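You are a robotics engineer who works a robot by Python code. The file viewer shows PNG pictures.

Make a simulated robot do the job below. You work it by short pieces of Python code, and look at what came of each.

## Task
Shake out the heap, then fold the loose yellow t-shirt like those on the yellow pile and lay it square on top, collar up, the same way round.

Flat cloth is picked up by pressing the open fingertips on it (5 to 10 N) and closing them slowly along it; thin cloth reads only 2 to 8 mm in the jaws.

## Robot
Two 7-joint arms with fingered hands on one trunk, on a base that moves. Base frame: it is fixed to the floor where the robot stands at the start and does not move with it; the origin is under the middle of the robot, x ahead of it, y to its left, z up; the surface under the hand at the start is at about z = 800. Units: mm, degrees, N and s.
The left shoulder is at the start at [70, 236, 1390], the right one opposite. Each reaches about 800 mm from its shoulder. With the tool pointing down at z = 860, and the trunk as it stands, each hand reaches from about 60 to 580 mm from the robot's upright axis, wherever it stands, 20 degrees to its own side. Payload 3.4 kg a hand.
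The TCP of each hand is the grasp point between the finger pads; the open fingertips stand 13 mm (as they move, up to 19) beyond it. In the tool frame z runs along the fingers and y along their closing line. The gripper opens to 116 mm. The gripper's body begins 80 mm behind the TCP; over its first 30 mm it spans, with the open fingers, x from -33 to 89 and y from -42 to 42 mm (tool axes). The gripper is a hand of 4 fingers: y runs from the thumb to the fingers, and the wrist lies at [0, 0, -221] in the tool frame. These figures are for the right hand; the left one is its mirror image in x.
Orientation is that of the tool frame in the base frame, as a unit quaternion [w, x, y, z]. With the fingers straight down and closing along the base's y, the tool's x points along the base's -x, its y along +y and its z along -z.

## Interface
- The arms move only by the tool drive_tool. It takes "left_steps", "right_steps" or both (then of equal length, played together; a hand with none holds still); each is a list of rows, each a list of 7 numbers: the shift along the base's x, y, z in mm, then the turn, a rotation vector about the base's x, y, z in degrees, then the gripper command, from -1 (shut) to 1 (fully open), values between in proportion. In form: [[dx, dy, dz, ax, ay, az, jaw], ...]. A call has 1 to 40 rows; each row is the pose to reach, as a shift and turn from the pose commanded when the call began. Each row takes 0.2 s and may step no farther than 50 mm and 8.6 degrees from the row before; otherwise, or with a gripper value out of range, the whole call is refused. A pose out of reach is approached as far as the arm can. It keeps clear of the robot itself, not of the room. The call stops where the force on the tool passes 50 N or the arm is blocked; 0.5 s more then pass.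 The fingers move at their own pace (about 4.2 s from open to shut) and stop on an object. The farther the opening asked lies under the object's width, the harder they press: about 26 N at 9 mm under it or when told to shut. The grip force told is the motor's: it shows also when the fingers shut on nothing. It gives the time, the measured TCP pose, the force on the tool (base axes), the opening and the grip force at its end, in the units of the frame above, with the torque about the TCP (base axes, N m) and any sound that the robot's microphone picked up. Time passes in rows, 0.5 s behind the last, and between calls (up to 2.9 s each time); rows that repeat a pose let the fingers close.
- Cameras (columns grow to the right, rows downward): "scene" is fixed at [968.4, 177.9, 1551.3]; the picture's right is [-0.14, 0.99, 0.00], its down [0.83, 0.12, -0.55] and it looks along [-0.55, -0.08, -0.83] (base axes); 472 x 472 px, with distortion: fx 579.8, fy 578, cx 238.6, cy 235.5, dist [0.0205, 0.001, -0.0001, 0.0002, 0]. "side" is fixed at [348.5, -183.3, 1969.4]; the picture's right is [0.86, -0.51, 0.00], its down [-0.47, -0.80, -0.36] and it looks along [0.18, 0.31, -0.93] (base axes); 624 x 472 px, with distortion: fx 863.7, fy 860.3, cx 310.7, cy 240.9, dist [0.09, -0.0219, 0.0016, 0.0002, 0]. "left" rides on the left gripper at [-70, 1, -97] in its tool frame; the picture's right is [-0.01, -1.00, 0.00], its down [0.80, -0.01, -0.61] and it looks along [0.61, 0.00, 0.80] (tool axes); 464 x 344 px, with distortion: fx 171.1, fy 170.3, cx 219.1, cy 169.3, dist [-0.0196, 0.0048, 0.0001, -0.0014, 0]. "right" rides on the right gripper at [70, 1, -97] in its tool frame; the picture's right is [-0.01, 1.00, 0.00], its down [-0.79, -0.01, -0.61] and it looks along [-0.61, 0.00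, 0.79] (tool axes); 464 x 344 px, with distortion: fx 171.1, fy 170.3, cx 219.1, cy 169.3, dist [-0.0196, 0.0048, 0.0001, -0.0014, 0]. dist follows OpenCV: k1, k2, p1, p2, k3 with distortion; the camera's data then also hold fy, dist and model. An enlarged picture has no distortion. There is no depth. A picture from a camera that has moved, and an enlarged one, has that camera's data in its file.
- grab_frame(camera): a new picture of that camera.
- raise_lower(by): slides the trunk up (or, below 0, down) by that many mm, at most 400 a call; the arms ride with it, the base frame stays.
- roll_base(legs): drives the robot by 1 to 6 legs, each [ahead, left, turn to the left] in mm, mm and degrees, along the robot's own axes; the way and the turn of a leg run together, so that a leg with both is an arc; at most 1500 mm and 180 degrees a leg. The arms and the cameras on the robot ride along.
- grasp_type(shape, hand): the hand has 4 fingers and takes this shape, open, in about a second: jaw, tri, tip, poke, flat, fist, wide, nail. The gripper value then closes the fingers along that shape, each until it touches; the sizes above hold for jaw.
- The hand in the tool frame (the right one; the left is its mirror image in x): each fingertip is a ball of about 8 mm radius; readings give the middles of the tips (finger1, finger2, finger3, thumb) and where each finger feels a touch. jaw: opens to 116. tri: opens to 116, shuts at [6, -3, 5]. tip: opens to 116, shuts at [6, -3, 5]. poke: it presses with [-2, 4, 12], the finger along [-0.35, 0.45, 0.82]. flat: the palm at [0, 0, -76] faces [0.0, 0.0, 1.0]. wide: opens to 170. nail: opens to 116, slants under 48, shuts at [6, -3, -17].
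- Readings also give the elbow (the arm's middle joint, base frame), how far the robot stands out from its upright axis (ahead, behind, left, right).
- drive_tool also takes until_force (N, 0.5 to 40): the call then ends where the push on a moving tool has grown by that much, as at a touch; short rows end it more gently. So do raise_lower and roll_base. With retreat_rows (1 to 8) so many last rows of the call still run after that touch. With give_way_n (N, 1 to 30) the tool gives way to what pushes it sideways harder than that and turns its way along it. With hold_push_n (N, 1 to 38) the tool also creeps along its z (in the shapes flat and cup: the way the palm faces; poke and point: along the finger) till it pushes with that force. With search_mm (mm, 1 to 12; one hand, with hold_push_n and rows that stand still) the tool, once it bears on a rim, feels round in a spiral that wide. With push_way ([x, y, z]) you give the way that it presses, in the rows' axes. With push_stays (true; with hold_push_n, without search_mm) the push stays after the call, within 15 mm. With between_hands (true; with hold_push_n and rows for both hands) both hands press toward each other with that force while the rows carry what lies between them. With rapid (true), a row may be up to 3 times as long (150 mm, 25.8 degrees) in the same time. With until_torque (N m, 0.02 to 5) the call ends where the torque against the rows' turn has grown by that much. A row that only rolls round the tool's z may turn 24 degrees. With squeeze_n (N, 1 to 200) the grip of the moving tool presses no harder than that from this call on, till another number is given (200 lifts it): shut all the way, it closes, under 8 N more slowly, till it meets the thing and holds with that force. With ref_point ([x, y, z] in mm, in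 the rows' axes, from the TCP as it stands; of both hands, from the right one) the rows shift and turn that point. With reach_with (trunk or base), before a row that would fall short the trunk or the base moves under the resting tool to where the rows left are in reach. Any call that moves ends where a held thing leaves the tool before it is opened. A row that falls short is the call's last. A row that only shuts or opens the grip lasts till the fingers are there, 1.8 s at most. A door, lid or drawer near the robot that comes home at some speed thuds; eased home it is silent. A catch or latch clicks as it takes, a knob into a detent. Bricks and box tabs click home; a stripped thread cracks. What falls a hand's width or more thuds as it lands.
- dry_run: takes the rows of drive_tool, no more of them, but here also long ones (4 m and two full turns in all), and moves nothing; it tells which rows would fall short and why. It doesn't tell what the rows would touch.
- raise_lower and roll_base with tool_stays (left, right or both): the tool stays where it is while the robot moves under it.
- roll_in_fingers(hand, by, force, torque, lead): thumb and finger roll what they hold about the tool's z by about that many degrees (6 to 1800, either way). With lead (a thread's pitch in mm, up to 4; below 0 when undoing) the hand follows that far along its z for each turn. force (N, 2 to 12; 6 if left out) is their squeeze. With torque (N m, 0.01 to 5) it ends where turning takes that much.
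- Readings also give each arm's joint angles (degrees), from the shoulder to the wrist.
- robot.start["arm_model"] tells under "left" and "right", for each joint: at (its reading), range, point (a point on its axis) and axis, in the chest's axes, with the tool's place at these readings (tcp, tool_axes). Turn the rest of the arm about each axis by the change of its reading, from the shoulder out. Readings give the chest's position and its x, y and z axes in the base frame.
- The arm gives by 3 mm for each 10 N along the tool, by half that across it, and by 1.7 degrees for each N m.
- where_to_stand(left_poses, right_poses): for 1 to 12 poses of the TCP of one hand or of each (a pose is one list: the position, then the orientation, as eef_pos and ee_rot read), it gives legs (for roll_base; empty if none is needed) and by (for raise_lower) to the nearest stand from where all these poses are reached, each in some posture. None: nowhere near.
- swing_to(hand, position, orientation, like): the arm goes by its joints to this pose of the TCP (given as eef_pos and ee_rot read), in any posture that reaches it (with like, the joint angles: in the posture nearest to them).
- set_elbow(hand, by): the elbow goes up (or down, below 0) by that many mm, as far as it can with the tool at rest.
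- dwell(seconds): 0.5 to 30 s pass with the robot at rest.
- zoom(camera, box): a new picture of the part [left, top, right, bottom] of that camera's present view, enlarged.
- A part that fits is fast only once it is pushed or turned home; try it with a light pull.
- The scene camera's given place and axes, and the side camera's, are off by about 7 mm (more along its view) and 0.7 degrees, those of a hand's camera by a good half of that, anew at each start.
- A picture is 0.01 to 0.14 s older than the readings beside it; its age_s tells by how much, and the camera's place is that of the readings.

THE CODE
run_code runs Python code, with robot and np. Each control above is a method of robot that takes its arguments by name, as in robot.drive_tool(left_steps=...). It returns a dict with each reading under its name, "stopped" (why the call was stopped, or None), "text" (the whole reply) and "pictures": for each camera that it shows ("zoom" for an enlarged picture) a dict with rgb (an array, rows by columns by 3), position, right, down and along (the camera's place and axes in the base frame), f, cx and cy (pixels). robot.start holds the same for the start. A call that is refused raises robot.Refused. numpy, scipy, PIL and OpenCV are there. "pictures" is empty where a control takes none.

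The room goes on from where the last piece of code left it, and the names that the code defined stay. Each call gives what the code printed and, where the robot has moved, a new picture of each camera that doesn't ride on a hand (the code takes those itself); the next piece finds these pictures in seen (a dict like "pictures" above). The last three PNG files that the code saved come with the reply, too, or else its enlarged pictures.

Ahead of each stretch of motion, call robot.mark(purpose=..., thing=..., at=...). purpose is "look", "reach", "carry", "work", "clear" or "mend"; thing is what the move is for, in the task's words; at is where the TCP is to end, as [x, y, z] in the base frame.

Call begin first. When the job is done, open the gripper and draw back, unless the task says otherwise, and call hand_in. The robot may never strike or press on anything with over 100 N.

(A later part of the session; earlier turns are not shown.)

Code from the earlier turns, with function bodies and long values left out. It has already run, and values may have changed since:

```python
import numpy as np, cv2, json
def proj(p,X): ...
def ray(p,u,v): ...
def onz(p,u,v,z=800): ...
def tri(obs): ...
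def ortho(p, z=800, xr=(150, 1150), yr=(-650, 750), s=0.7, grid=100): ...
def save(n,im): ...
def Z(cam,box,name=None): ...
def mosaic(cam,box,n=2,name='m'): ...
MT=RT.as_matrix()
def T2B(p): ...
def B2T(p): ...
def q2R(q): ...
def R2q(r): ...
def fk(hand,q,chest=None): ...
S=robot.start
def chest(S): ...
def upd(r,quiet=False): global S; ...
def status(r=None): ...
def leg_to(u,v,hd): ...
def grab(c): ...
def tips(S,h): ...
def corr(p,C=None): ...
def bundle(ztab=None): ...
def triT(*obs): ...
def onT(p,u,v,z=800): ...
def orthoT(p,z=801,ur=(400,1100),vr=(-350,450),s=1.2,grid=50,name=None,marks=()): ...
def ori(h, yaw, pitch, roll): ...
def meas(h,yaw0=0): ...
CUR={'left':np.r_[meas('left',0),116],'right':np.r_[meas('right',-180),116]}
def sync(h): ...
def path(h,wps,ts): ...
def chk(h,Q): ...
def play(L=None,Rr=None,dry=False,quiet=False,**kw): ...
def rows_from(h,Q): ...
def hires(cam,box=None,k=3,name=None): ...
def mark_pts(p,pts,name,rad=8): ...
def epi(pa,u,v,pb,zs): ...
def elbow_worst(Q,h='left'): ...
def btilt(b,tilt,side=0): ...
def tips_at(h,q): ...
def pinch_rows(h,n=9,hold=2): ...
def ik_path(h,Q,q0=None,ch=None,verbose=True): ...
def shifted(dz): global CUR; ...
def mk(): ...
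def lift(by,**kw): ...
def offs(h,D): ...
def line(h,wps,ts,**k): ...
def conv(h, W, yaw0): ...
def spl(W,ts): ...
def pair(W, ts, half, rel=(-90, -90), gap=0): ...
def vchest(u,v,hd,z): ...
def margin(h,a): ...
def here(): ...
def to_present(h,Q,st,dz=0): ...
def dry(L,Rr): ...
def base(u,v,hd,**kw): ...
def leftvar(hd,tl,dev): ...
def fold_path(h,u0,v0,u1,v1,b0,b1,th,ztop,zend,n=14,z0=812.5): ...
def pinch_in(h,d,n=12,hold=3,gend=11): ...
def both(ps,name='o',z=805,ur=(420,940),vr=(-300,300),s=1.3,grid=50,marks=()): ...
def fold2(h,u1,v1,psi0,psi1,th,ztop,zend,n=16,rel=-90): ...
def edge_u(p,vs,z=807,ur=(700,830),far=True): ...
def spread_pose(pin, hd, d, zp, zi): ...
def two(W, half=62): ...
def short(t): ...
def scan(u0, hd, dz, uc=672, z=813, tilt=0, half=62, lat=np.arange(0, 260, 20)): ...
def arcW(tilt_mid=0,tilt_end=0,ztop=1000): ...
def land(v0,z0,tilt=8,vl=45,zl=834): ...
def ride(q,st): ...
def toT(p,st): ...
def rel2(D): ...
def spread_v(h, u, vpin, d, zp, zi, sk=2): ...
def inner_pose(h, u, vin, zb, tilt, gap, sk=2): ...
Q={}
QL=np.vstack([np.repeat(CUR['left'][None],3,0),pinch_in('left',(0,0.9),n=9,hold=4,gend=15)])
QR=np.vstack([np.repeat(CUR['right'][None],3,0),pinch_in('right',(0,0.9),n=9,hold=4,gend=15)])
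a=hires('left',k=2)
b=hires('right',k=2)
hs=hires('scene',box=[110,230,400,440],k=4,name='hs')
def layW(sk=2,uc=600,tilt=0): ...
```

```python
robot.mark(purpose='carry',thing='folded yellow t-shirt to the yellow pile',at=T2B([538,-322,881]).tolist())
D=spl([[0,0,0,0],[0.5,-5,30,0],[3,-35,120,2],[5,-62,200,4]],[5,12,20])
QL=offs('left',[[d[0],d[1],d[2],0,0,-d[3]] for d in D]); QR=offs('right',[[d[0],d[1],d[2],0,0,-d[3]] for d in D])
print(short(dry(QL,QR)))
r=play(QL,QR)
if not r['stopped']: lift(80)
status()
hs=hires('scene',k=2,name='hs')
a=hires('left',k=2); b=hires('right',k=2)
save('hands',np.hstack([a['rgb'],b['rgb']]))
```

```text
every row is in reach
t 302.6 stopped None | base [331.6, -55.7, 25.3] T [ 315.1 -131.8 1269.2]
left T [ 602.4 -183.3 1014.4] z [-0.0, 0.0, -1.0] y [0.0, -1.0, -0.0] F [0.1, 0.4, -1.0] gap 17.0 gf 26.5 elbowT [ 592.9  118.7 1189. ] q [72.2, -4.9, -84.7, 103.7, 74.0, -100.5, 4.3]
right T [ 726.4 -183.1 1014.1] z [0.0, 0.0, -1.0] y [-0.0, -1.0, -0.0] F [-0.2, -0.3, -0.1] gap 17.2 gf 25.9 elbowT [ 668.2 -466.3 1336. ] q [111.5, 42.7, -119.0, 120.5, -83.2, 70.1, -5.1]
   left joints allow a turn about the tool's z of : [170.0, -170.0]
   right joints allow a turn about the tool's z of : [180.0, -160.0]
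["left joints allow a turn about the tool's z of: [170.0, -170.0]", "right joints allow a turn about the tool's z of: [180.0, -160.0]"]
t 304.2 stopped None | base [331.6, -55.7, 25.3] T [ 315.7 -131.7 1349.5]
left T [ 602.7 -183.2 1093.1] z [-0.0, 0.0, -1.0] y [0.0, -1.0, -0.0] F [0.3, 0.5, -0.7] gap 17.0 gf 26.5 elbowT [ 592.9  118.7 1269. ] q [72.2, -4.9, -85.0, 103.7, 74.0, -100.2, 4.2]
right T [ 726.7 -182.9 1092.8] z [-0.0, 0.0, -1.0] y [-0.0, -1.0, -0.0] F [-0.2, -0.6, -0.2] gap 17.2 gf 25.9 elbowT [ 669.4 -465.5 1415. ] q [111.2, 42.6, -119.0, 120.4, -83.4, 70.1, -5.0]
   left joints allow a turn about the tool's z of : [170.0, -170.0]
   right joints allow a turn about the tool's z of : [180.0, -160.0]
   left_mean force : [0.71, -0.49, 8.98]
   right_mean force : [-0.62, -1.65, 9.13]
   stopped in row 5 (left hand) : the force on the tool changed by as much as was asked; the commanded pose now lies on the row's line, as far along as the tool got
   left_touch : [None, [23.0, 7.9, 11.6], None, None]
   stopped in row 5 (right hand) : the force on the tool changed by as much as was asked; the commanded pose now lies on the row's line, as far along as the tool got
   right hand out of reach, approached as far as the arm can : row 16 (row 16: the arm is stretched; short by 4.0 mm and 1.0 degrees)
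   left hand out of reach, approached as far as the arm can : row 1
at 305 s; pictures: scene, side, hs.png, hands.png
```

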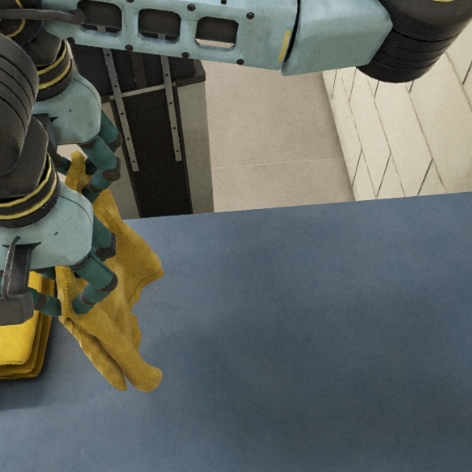

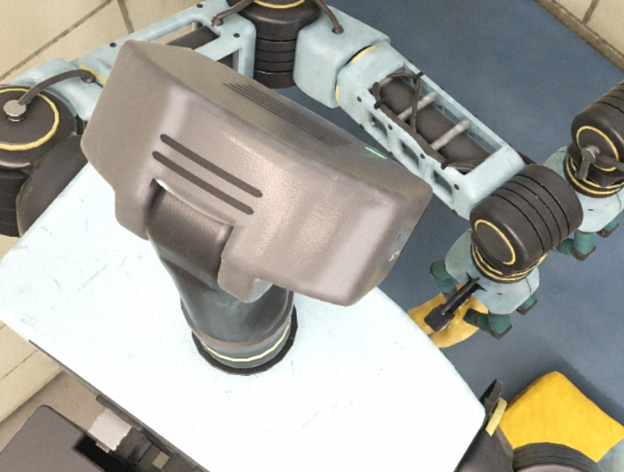

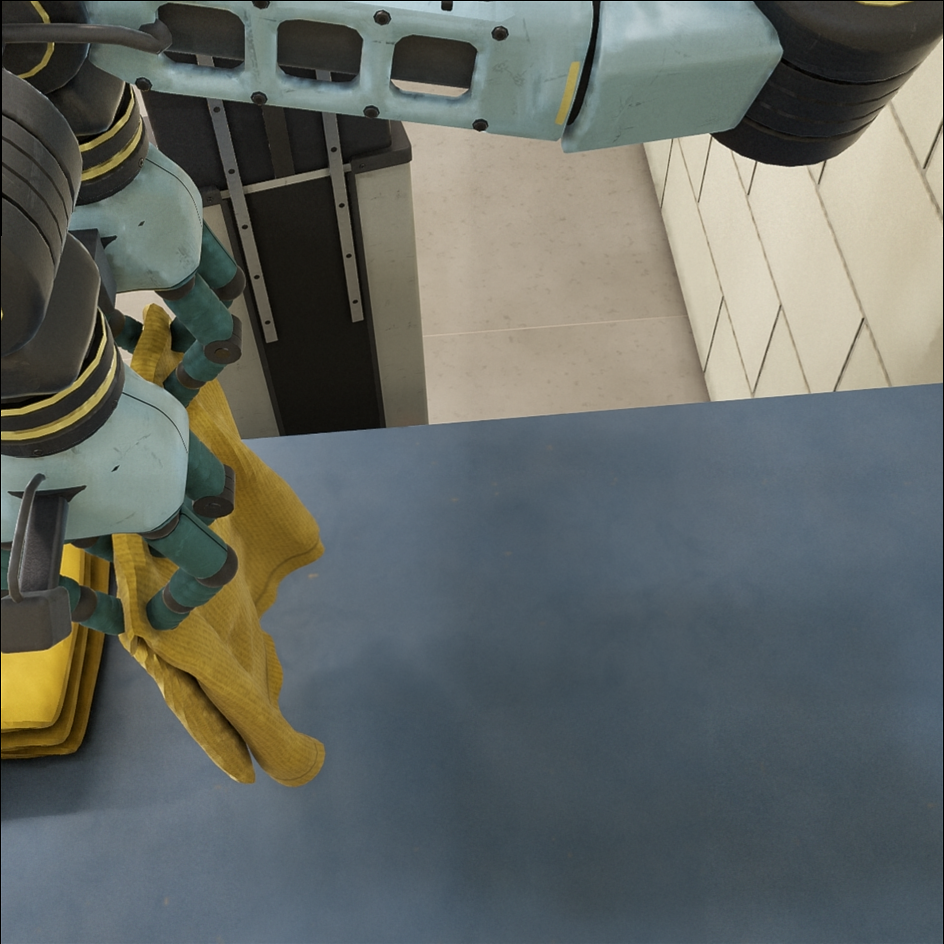

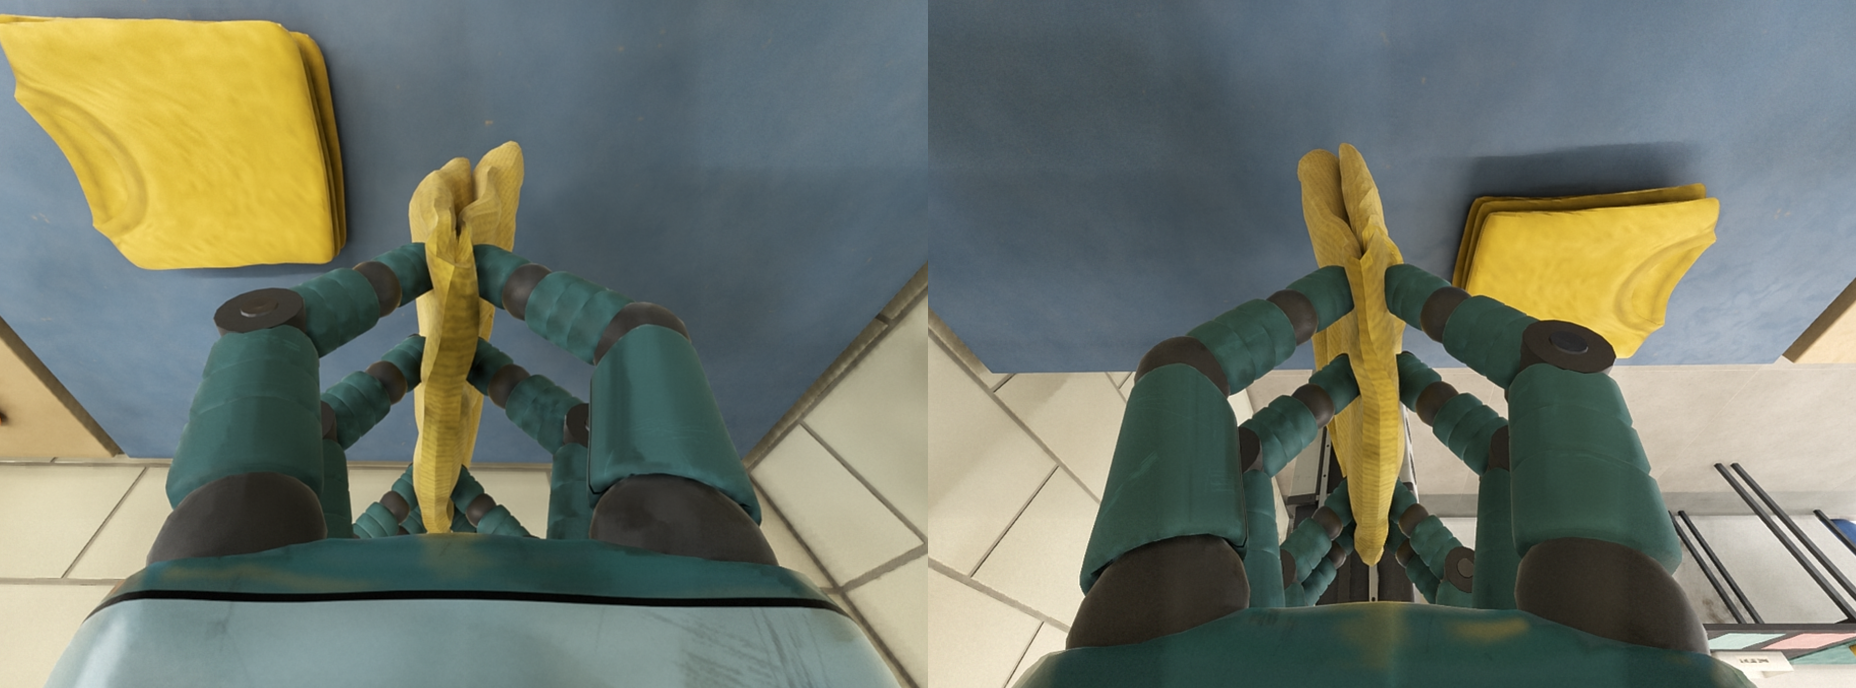

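```python
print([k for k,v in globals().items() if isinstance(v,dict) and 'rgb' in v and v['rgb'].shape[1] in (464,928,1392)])
st=robot.start['pictures']
save('st',np.hstack([cv2.resize(st[c]['rgb'],None,fx=2,fy=2,interpolation=cv2.INTER_CUBIC) for c in ('left','right')]))
for c in ('left','right'): print(c,B2T(st[c]['position']).round(),(MT.T@st[c]['along']).round(2),(MT.T@st[c]['right']).round(2))
print('wood edge',onT(b,853,363,801),onT(b,925,285,801),onT(b,927,362,801),onT(a,125,452,801),onT(a,0,415,801))
z1=hires('scene',box=[40,180,200,410],k=5,name='z1')
orthoT(a,857,(470,740),(-570,-250),3.0,20,name='o');
```

```text
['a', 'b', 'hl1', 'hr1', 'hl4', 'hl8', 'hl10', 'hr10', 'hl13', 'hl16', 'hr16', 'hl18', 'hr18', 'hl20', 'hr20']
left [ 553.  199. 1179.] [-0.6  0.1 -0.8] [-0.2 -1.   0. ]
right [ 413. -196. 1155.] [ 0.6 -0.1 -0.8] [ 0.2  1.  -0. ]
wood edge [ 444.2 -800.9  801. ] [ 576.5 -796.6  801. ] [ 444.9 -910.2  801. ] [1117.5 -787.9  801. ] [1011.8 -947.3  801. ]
at 305 s; pictures: st.png, z1.png, o.png
```

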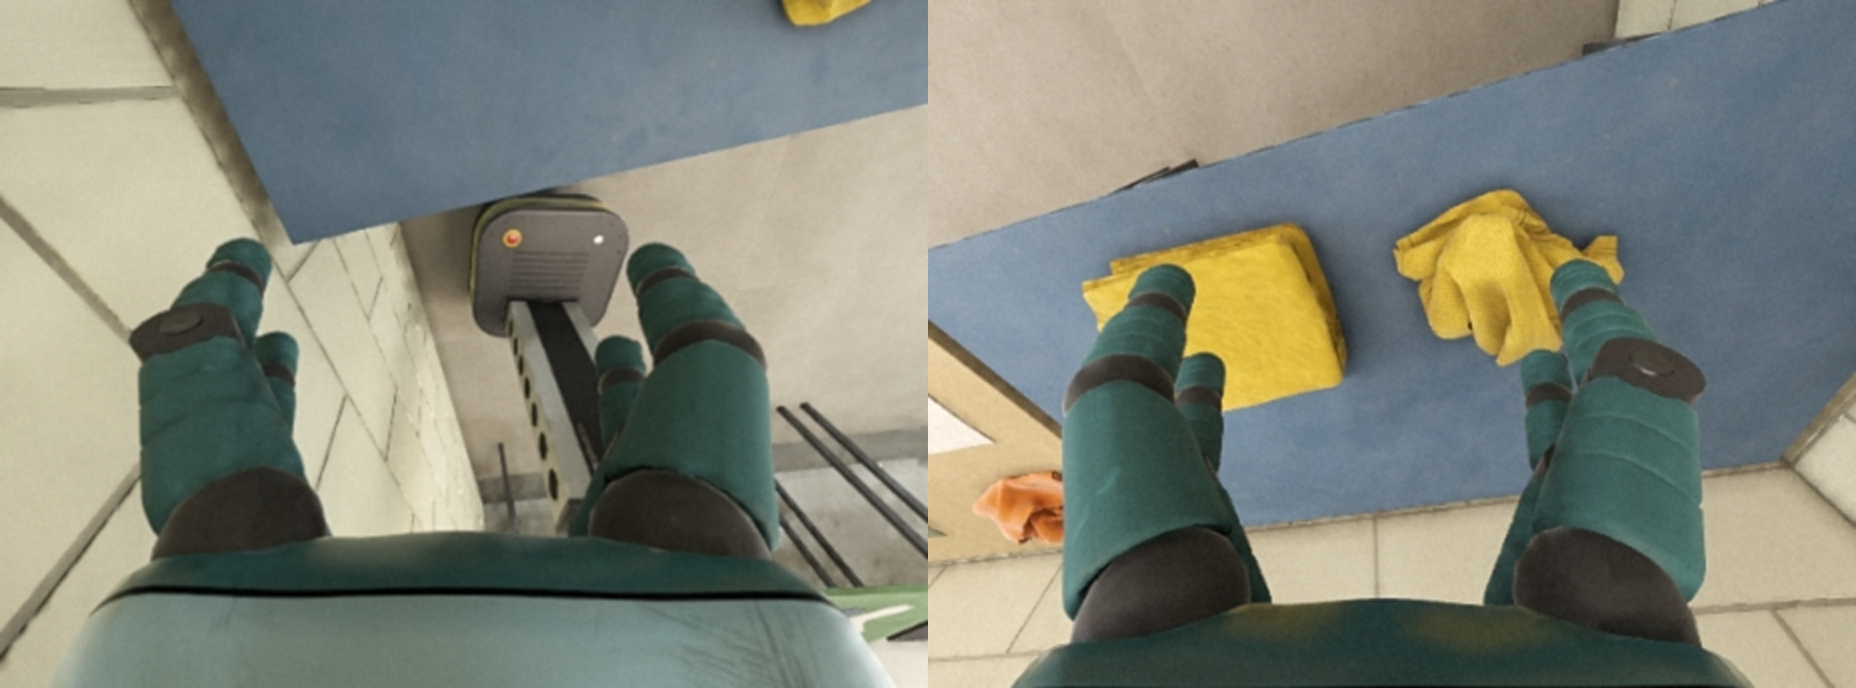

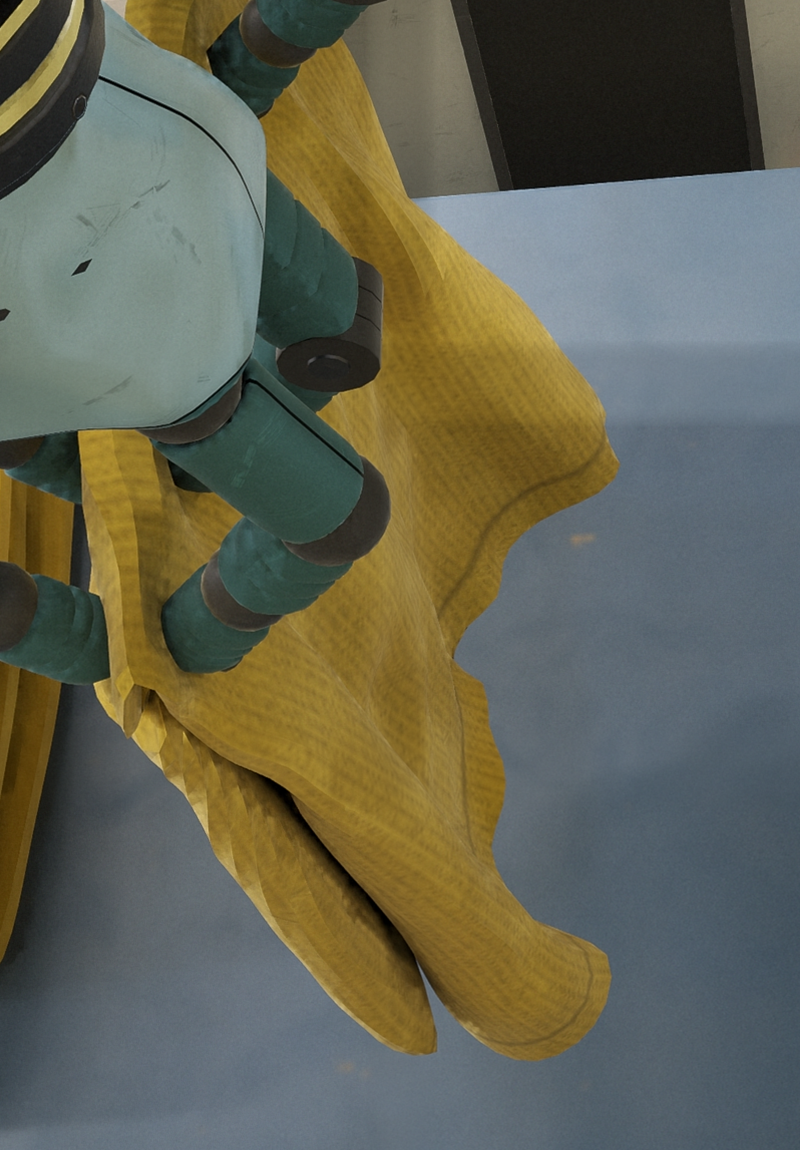

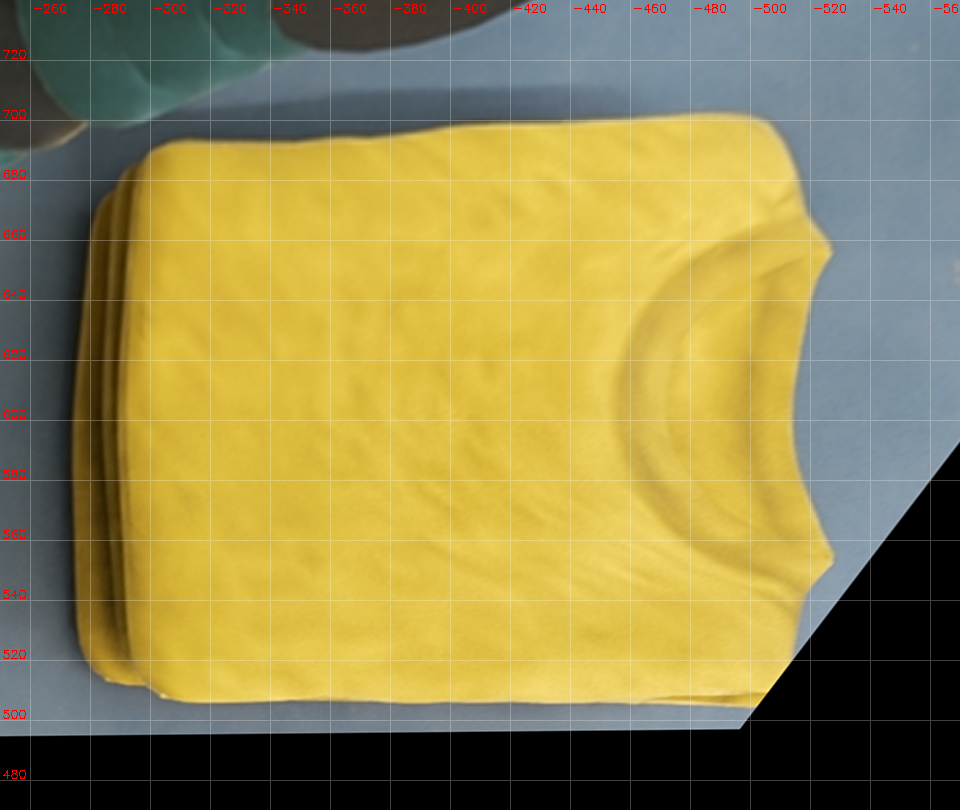

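```python
print('near hem',triT((z1,618,465),(a,519,145)))
print('far hem',triT((z1,610,975),(b,371,168)),triT((z1,535,1060),(b,390,150)))
print('far shoulder',triT((z1,436,1050),(b,418,144)))
def rayT(p,x,y):
    A=onT(p,x,y,900); B=onT(p,x,y,880); return A.round(),B.round()
print('hem mid',rayT(z1,455,658),rayT(z1,490,600),rayT(z1,500,790),'near shoulder',rayT(a,462,158))
def layW2(v_start=-588,sk=1.3,uc=602):
    W=[]
    for v,z,t in [(v_start,1095,14),(v_start,1050,14),(-530,1038,10),(-470,1005,6),(-420,965,4),(-370,922,2),(-340,896,0),(-320,881,0)]:
        W.append([uc-(v+407)*np.tan(np.radians(sk)),v,z,sk,t,0,62.1])
    W+=[[uc-2,-288,886,sk,-10,44,62.1],[uc-2,-280,930,sk,-11,44,62.1]]
    return W
for st in [(275,-415,0),(275,-430,0),(290,-420,0),(275,-440,4)]:
    L,Rr=two(layW2()); Lp,Rp=to_present('left',L,st),to_present('right',Rr,st)
    o=ik_path('left',Lp,verbose=False); o2=ik_path('right',Rp,verbose=False)
    print(st,short(dry(Lp,Rp)),'j6',o[:,5].min().round(),o2[:,5].max().round(),'right elbow',np.array([ride(e,st) for e in o2[:,7:10]])[:,1].min().round(),'rides to',ride(CUR['left'],st).round(),ride(CUR['right'],st).round())
```

```text
near hem (array([ 581.8, -121.5,  861.6]), array([0.4, 0.4]))
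far hem (array([ 736. , -124.5,  881.9]), array([0.9, 0.9])) (array([ 750. , -142.1,  874.4]), array([2., 2.]))
far shoulder (array([ 754.2, -164.3,  892.3]), array([0.9, 0.9]))
hem mid (array([ 656., -159.,  900.]), array([ 646., -163.,  880.])) (array([ 641., -151.,  900.]), array([ 630., -154.,  880.])) (array([ 693., -148.,  900.]), array([ 684., -151.,  880.])) near shoulder (array([ 586., -171.,  900.]), array([ 589., -170.,  880.]))
(275, -415, 0) every row is in reach j6 -90.0 80.0 right elbow -796.0 rides to [ 549. -530. 1093.] [ 670. -556. 1093.]
(275, -430, 0) every row is in reach j6 -90.0 80.0 right elbow -799.0 rides to [ 549. -545. 1093.] [ 670. -571. 1093.]
(290, -420, 0) every row is in reach j6 -90.0 80.0 right elbow -801.0 rides to [ 564. -535. 1093.] [ 685. -561. 1093.]
(275, -440, 4) every row is in reach j6 -90.0 80.0 right elbow -804.0 rides to [ 556. -536. 1093.] [ 679. -553. 1093.]
at 305 s; pictures: scene, side
```

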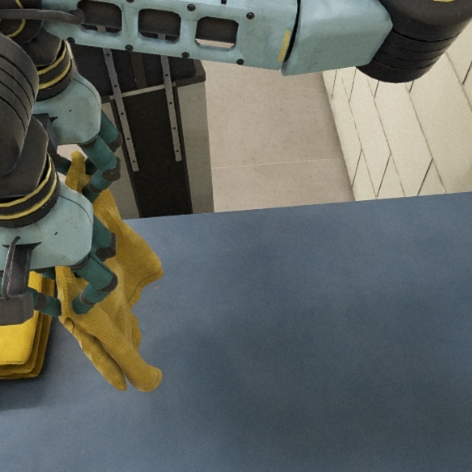

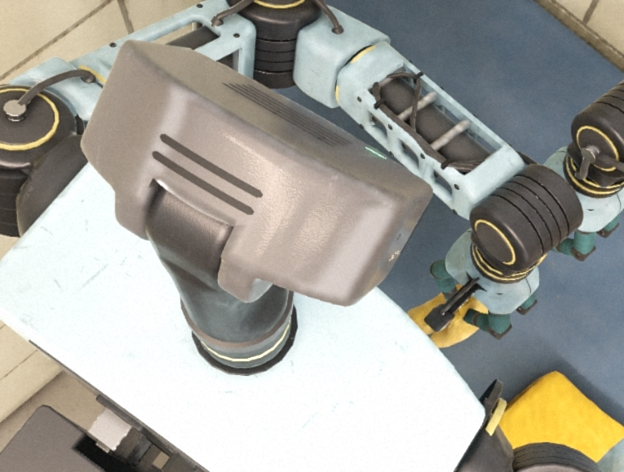

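```python
st=(266,-425,0)
L,Rr=two([[606,-588,1119,1.3,14,0,62.1]]); Lp,Rp=to_present('left',L,st),to_present('right',Rr,st); print(Lp,Rp,CUR)
QL=path('left',[Lp[0]],[9]); QR=path('right',[Rp[0]],[9])
L2,R2=two(layW2()[1:]); 
print(chk('left',QL),chk('right',QR),short(dry(np.vstack([QL,to_present('left',L2,st)]),np.vstack([QR,to_present('right',R2,st)]))))
```

```text
[[ 617.1 -230.3 1119.  -166.8    3.3  -13.6    0. ]] [[ 737.8 -201.1 1119.    13.2    3.3  -13.6    0. ]] {'left': array([ 602.7, -183.2, 1093.1, -179.8,   -0.1,    0. ,    0. ]), 'right': array([ 726.7, -182.9, 1092.8,   -0.1,   -0.1,    0.1,    0. ])}
(np.float64(9.2), np.float64(3.2)) (np.float64(5.6), np.float64(3.3)) every row is in reach
at 305 s; pictures: scene, side
```

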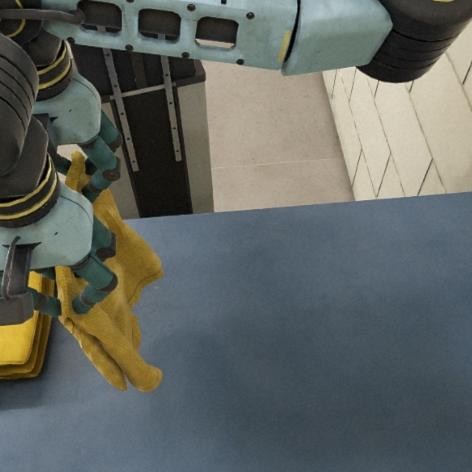

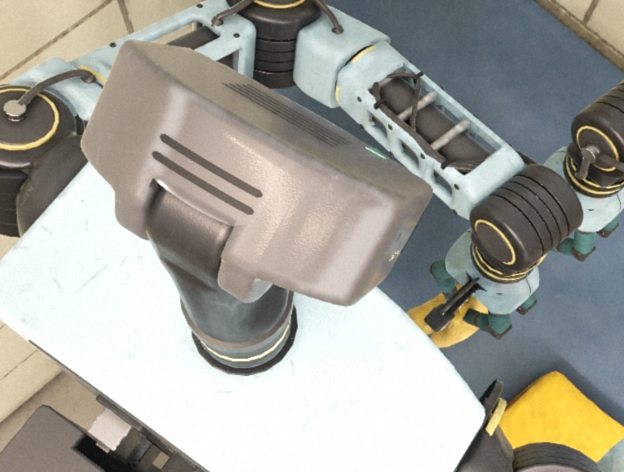

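```python
r=play(QL,QR,quiet=True)
if not r['stopped']: base(*st)
print([ (h,B2T(S[h+'_eef_pos']).round(1),S[h+'_gripper_opening'] if h+'_gripper_opening' in S else '') for h in CUR]); print(CUR)
a=hires('left',k=2); b=hires('right',k=2)
save('hands',np.hstack([a['rgb'],b['rgb']]))
hd=hires('side',box=[400,200,624,472],k=4,name='hd')
```

```text
["left joints allow a turn about the tool's z of: [190.0, -170.0]", "right joints allow a turn about the tool's z of: [200.0, -150.0]"]
base at [ 264.1 -424.2   -0.3] None
[('left', array([ 545.1, -582.6, 1120.4]), ''), ('right', array([ 669.8, -580.1, 1120. ]), '')]
{'left': array([ 545.1, -582.6, 1120.4, -178.6,    0.4,  -14.1,    0. ]), 'right': array([ 669.8, -580.1, 1120. ,    1.8,    0.2,  -14.2,    0. ])}
at 312 s; pictures: scene, side, hands.png, hd.png
```

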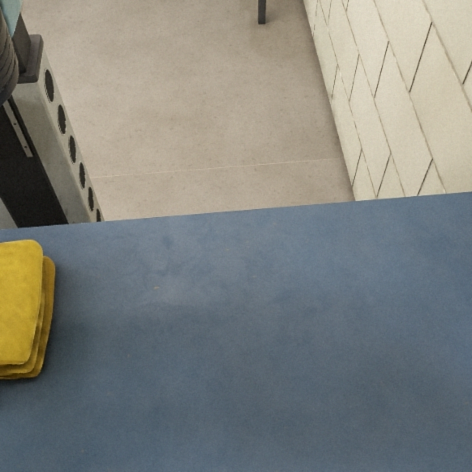

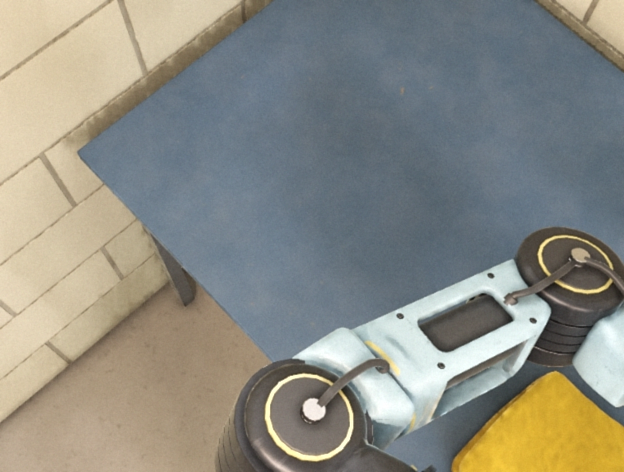

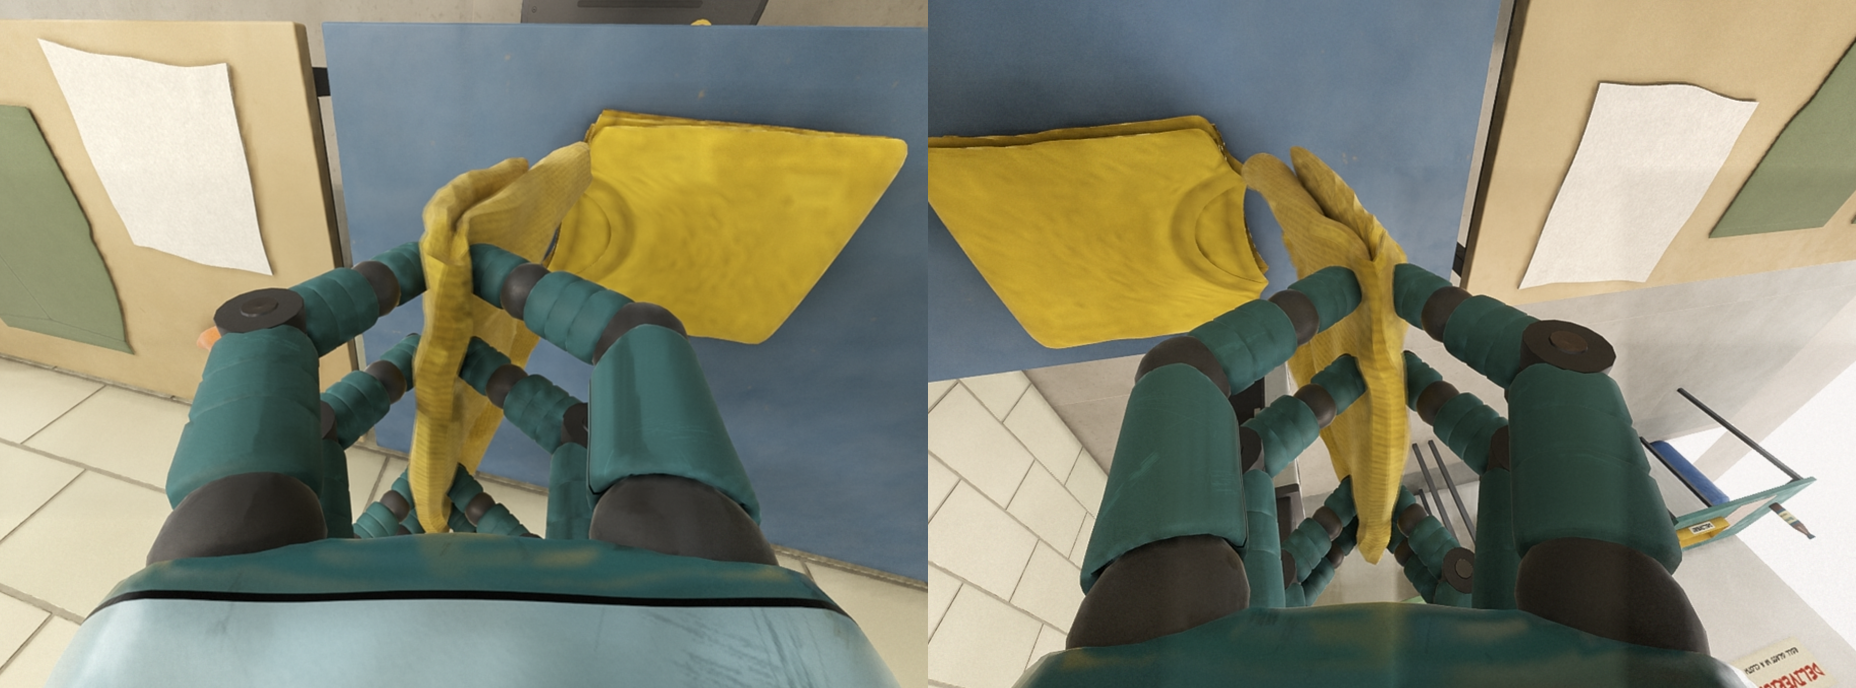

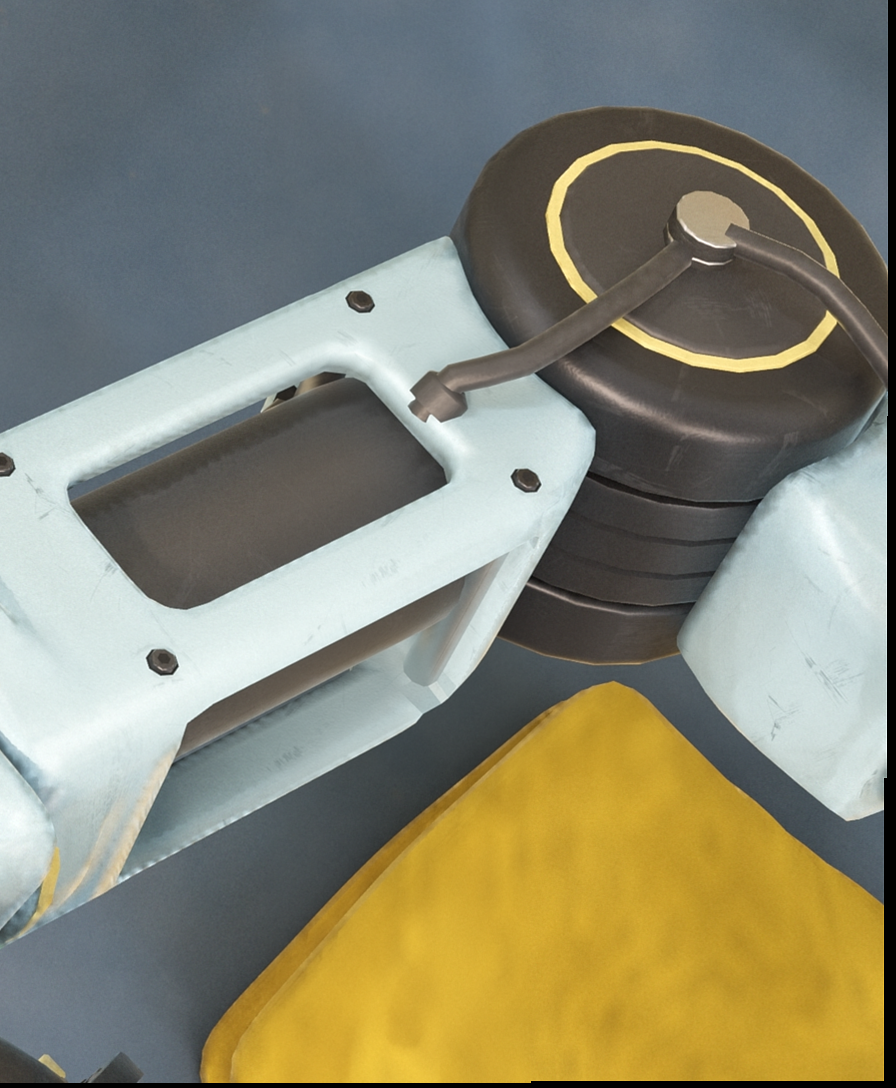

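```python
o1=orthoT(a,857,(470,740),(-620,-260),2.4,20); o2=orthoT(b,857,(470,740),(-620,-260),2.4,20); save('o',np.hstack([o1,o2]))
for z in (885,900,915): print(z,'near hem',onT(a,588,143,z).round(),'near sh',onT(a,525,160,z).round(),'far hem',onT(b,317,172,z).round(),'far sh',onT(b,365,148,z).round())
```

```text
885 near hem [ 520. -526.  885.] near sh [ 535. -573.  885.] far hem [ 673. -536.  885.] far sh [ 690. -577.  885.]
900 near hem [ 518. -528.  900.] near sh [ 533. -572.  900.] far hem [ 676. -537.  900.] far sh [ 692. -576.  900.]
915 near hem [ 516. -530.  915.] near sh [ 530. -572.  915.] far hem [ 679. -538.  915.] far sh [ 694. -576.  915.]
at 312 s; pictures: o.png
```

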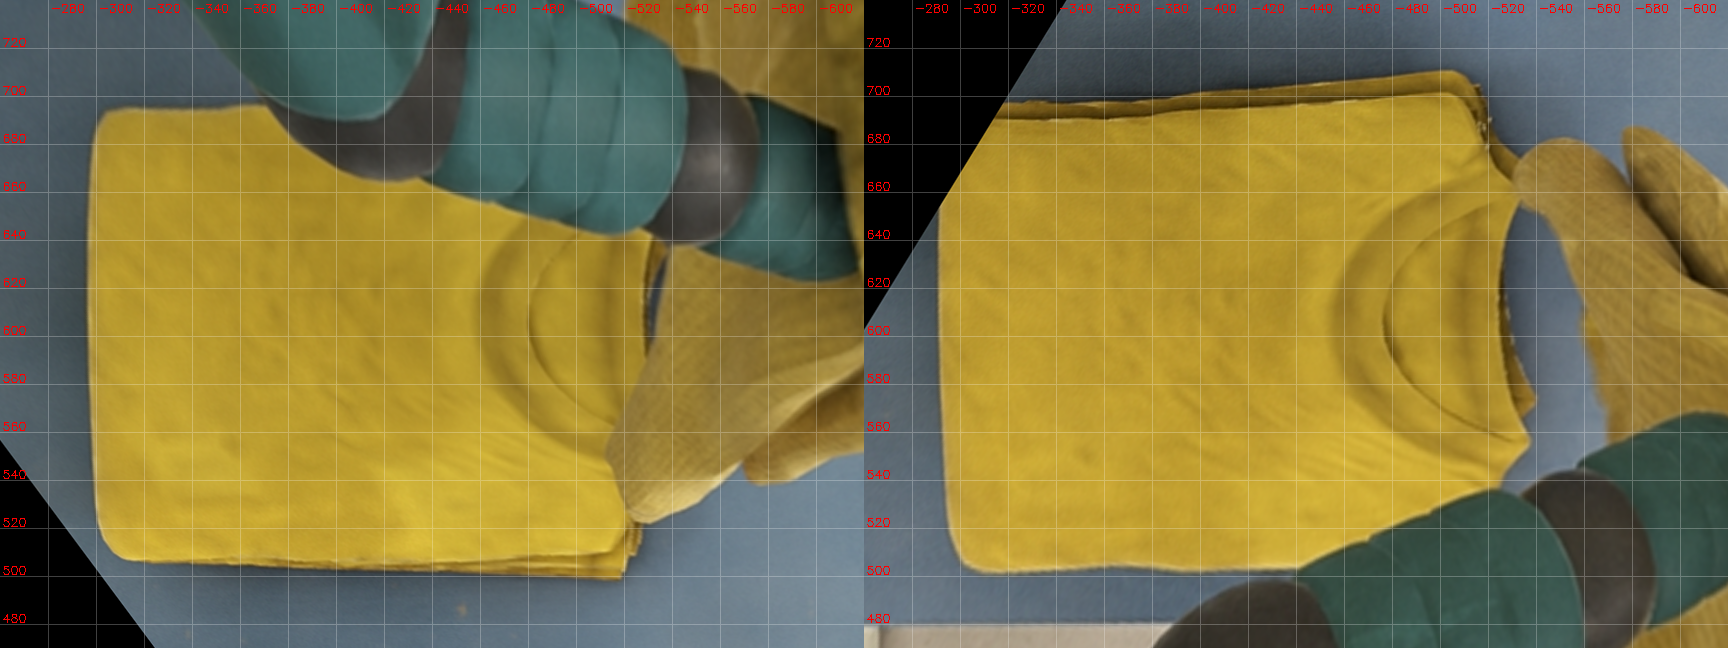

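```python
def lay(W,ts,sk=1.3,uc=602):
    m=(CUR['left']+CUR['right'])/2; t0=-m[5]
    A=spl([[m[0],m[1],m[2],t0]]+[[uc-(w[0]+407)*np.tan(np.radians(sk)),w[0],w[1],w[2]] for w in W],ts)
    return two([[r[0],r[1],r[2],sk,r[3],0,62.3] for r in A])
QL,QR=lay([(-604,1095,20),(-598,1046,20),(-520,1040,14),(-445,1020,8)],[5,11,18,25])
print(chk('left',QL),chk('right',QR),short(dry(QL,QR)), QL[0],QR[0])
o2=ik_path('right',QR); print(o2[:,8].min())
```

```text
(np.float64(14.7), np.float64(1.7)) (np.float64(14.7), np.float64(1.7)) every row is in reach [ 545.1 -585.1 1118.6 -178.7    0.3  -14.8    0. ] [ 669.6 -582.3 1118.6    1.3    0.3  -14.8    0. ]
right end q [  96.9   10.1 -116.4   97.5  -87.    72.2   -6.1] elbow [ 611.3 -683.2 1369.6] max elbow v -683 min elbow z 1370 err 0.3
-792.4576659521327
at 313 s; pictures: scene, side
```

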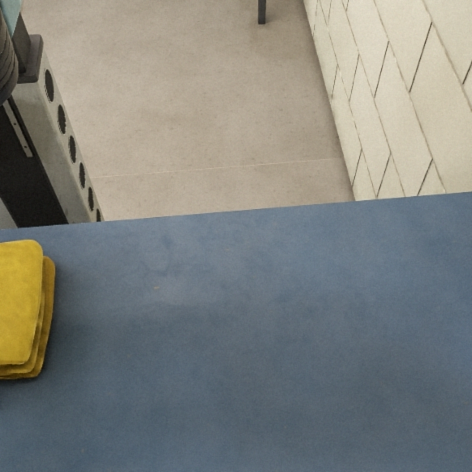

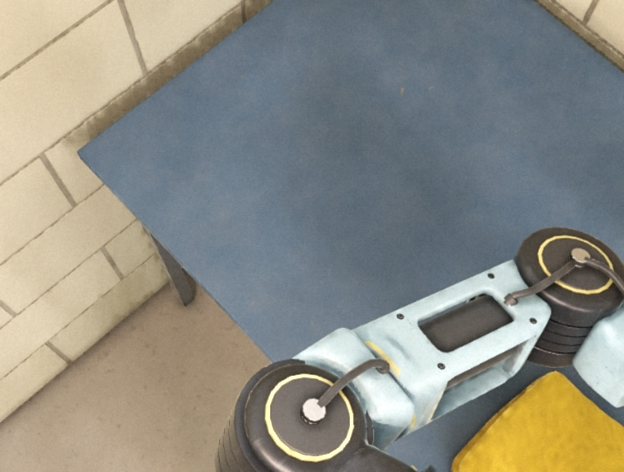

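```python
r=play(QL,QR)
a=hires('left',k=2); b=hires('right',k=2)
save('hands',np.hstack([a['rgb'],b['rgb']]))
o1=orthoT(a,862,(470,740),(-620,-260),2.4,20); o2=orthoT(b,862,(470,740),(-620,-260),2.4,20); save('o',np.hstack([o1,o2]))
```

```text
t 319.7 stopped None | base [352.7, -354.2, 12.7] T [ 270.4 -425.5 1349.3]
left T [ 538.9 -449.2 1019.9] z [0.01, -0.14, -0.99] y [0.02, -0.99, 0.14] F [0.7, -0.1, 0.2] gap 15.3 gf 26.2 elbowT [ 573.4 -117.  1229. ] q [63.1, 21.4, -91.6, 124.3, 60.6, -87.1, 13.4]
right T [ 663.5 -446.8 1019.7] z [0.01, -0.13, -0.99] y [0.02, -0.99, 0.13] F [-0.1, -0.9, 0.0] gap 16.3 gf 26.1 elbowT [ 609.7 -688.8 1370. ] q [97.0, 10.9, -116.3, 99.0, -87.8, 71.9, -5.0]
   left joints allow a turn about the tool's z of : [190.0, -180.0]
   right joints allow a turn about the tool's z of : [180.0, -160.0]
["left joints allow a turn about the tool's z of: [190.0, -180.0]", "right joints allow a turn about the tool's z of: [180.0, -160.0]"]
at 320 s; pictures: scene, side, hands.png, o.png
```

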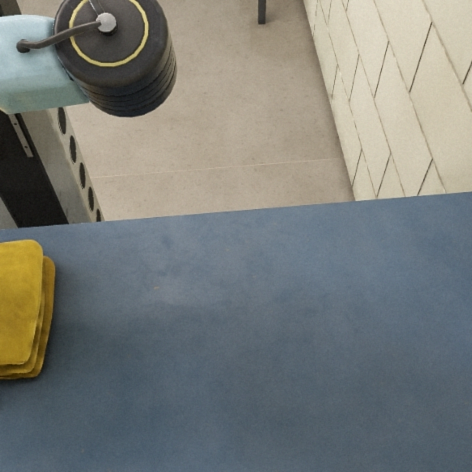

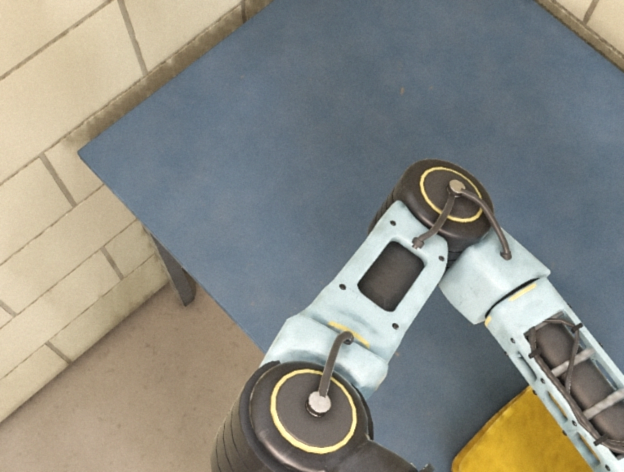

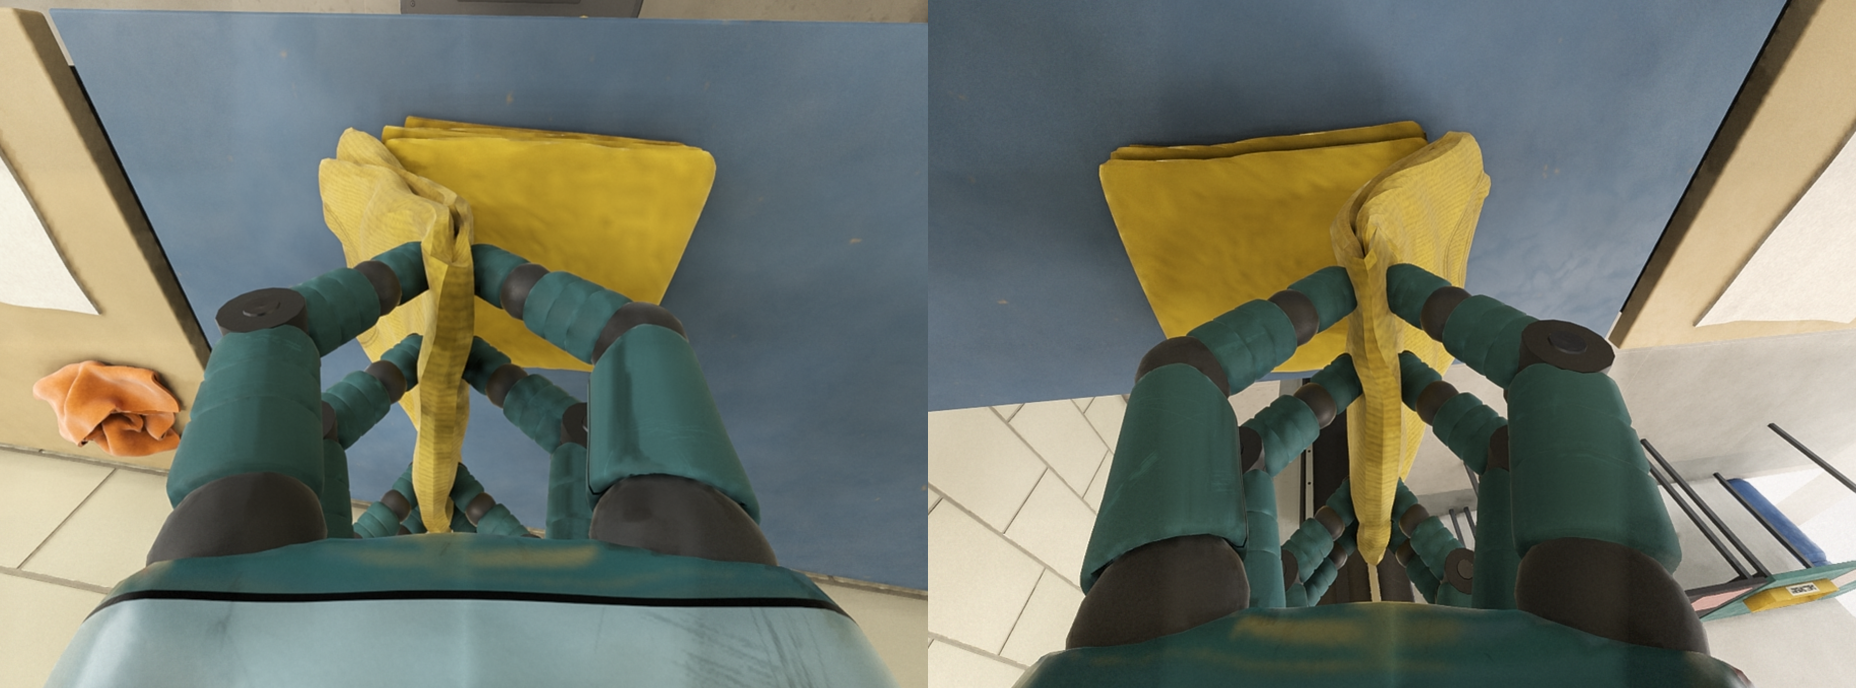

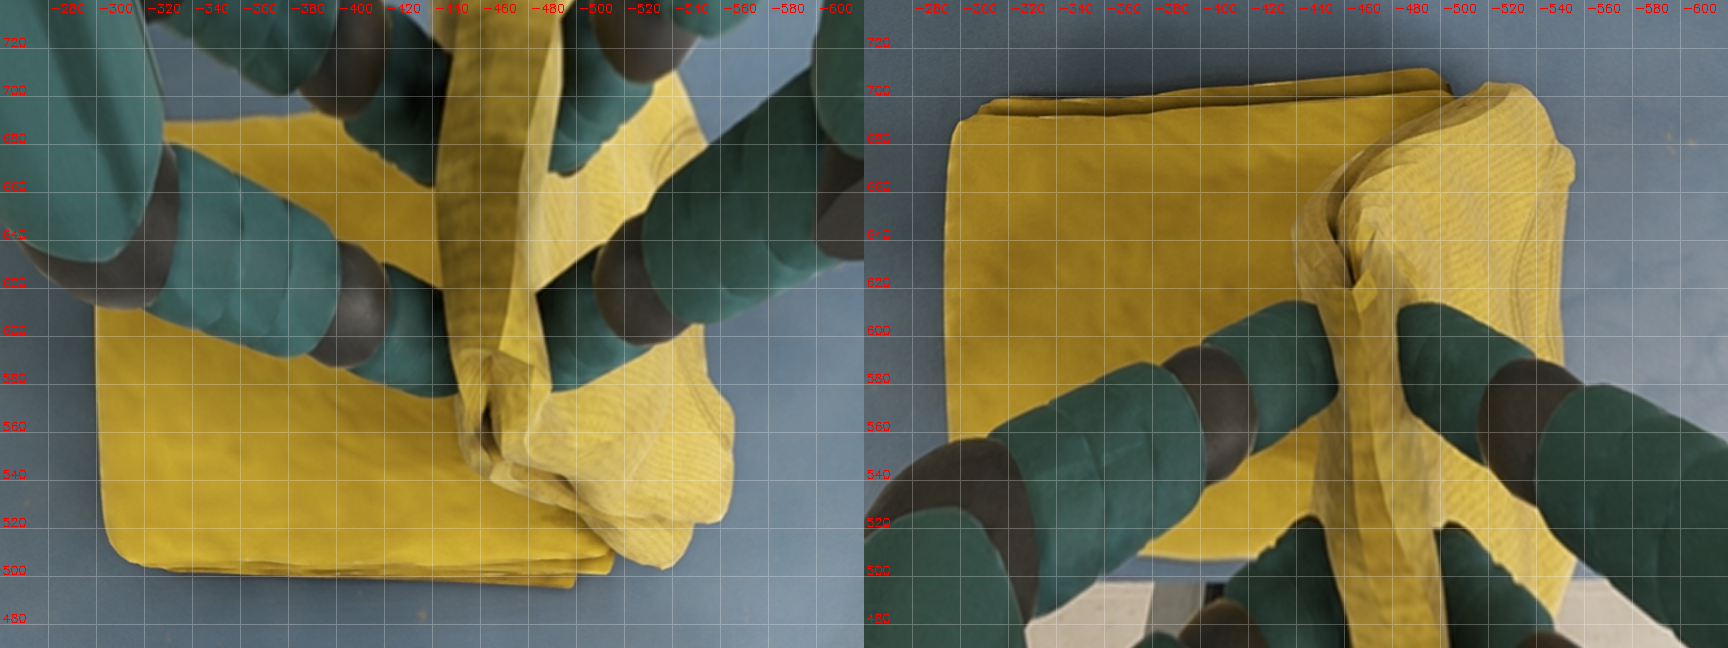

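```python
QL,QR=lay([(-392,972,7),(-350,922,6),(-330,890,6)],[7,13,19],uc=600.5)
print(chk('left',QL),chk('right',QR),short(dry(QL,QR)))
r=play(QL,QR)
a=hires('left',k=2); b=hires('right',k=2)
save('hands',np.hstack([a['rgb'],b['rgb']]))
o1=orthoT(a,868,(470,740),(-620,-260),2.4,20); o2=orthoT(b,868,(470,740),(-620,-260),2.4,20); save('o',np.hstack([o1,o2]))
hd=hires('side',box=[400,300,624,472],k=5,name='hd')
```

```text
(np.float64(13.6), np.float64(0.2)) (np.float64(13.6), np.float64(0.2)) every row is in reach
t 324.1 stopped None | base [352.7, -354.3, 12.6] T [ 269.5 -424.5 1349.4]
left T [ 535.1 -333.9  890. ] z [0.01, -0.1, -0.99] y [0.02, -0.99, 0.1] F [1.0, -1.1, 1.6] gap 15.1 gf 25.9 elbowT [ 509.4  -25.2 1211. ] q [53.1, 42.5, -104.1, 121.9, 44.1, -68.7, 1.0]
right T [ 659.1 -331.8  891. ] z [0.01, -0.1, -0.99] y [0.02, -0.99, 0.11] F [-0.5, -1.0, 2.7] gap 16.3 gf 26.2 elbowT [ 577.6 -565.4 1259. ] q [72.6, -15.4, -118.6, 58.8, -94.7, 67.0, -11.5]
   left joints allow a turn about the tool's z of : [200.0, -240.0]
   right joints allow a turn about the tool's z of : [180.0, -160.0]
["left joints allow a turn about the tool's z of: [200.0, -240.0]", "right joints allow a turn about the tool's z of: [180.0, -160.0]"]
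at 324 s; pictures: scene, side, hands.png, o.png, hd.png
```

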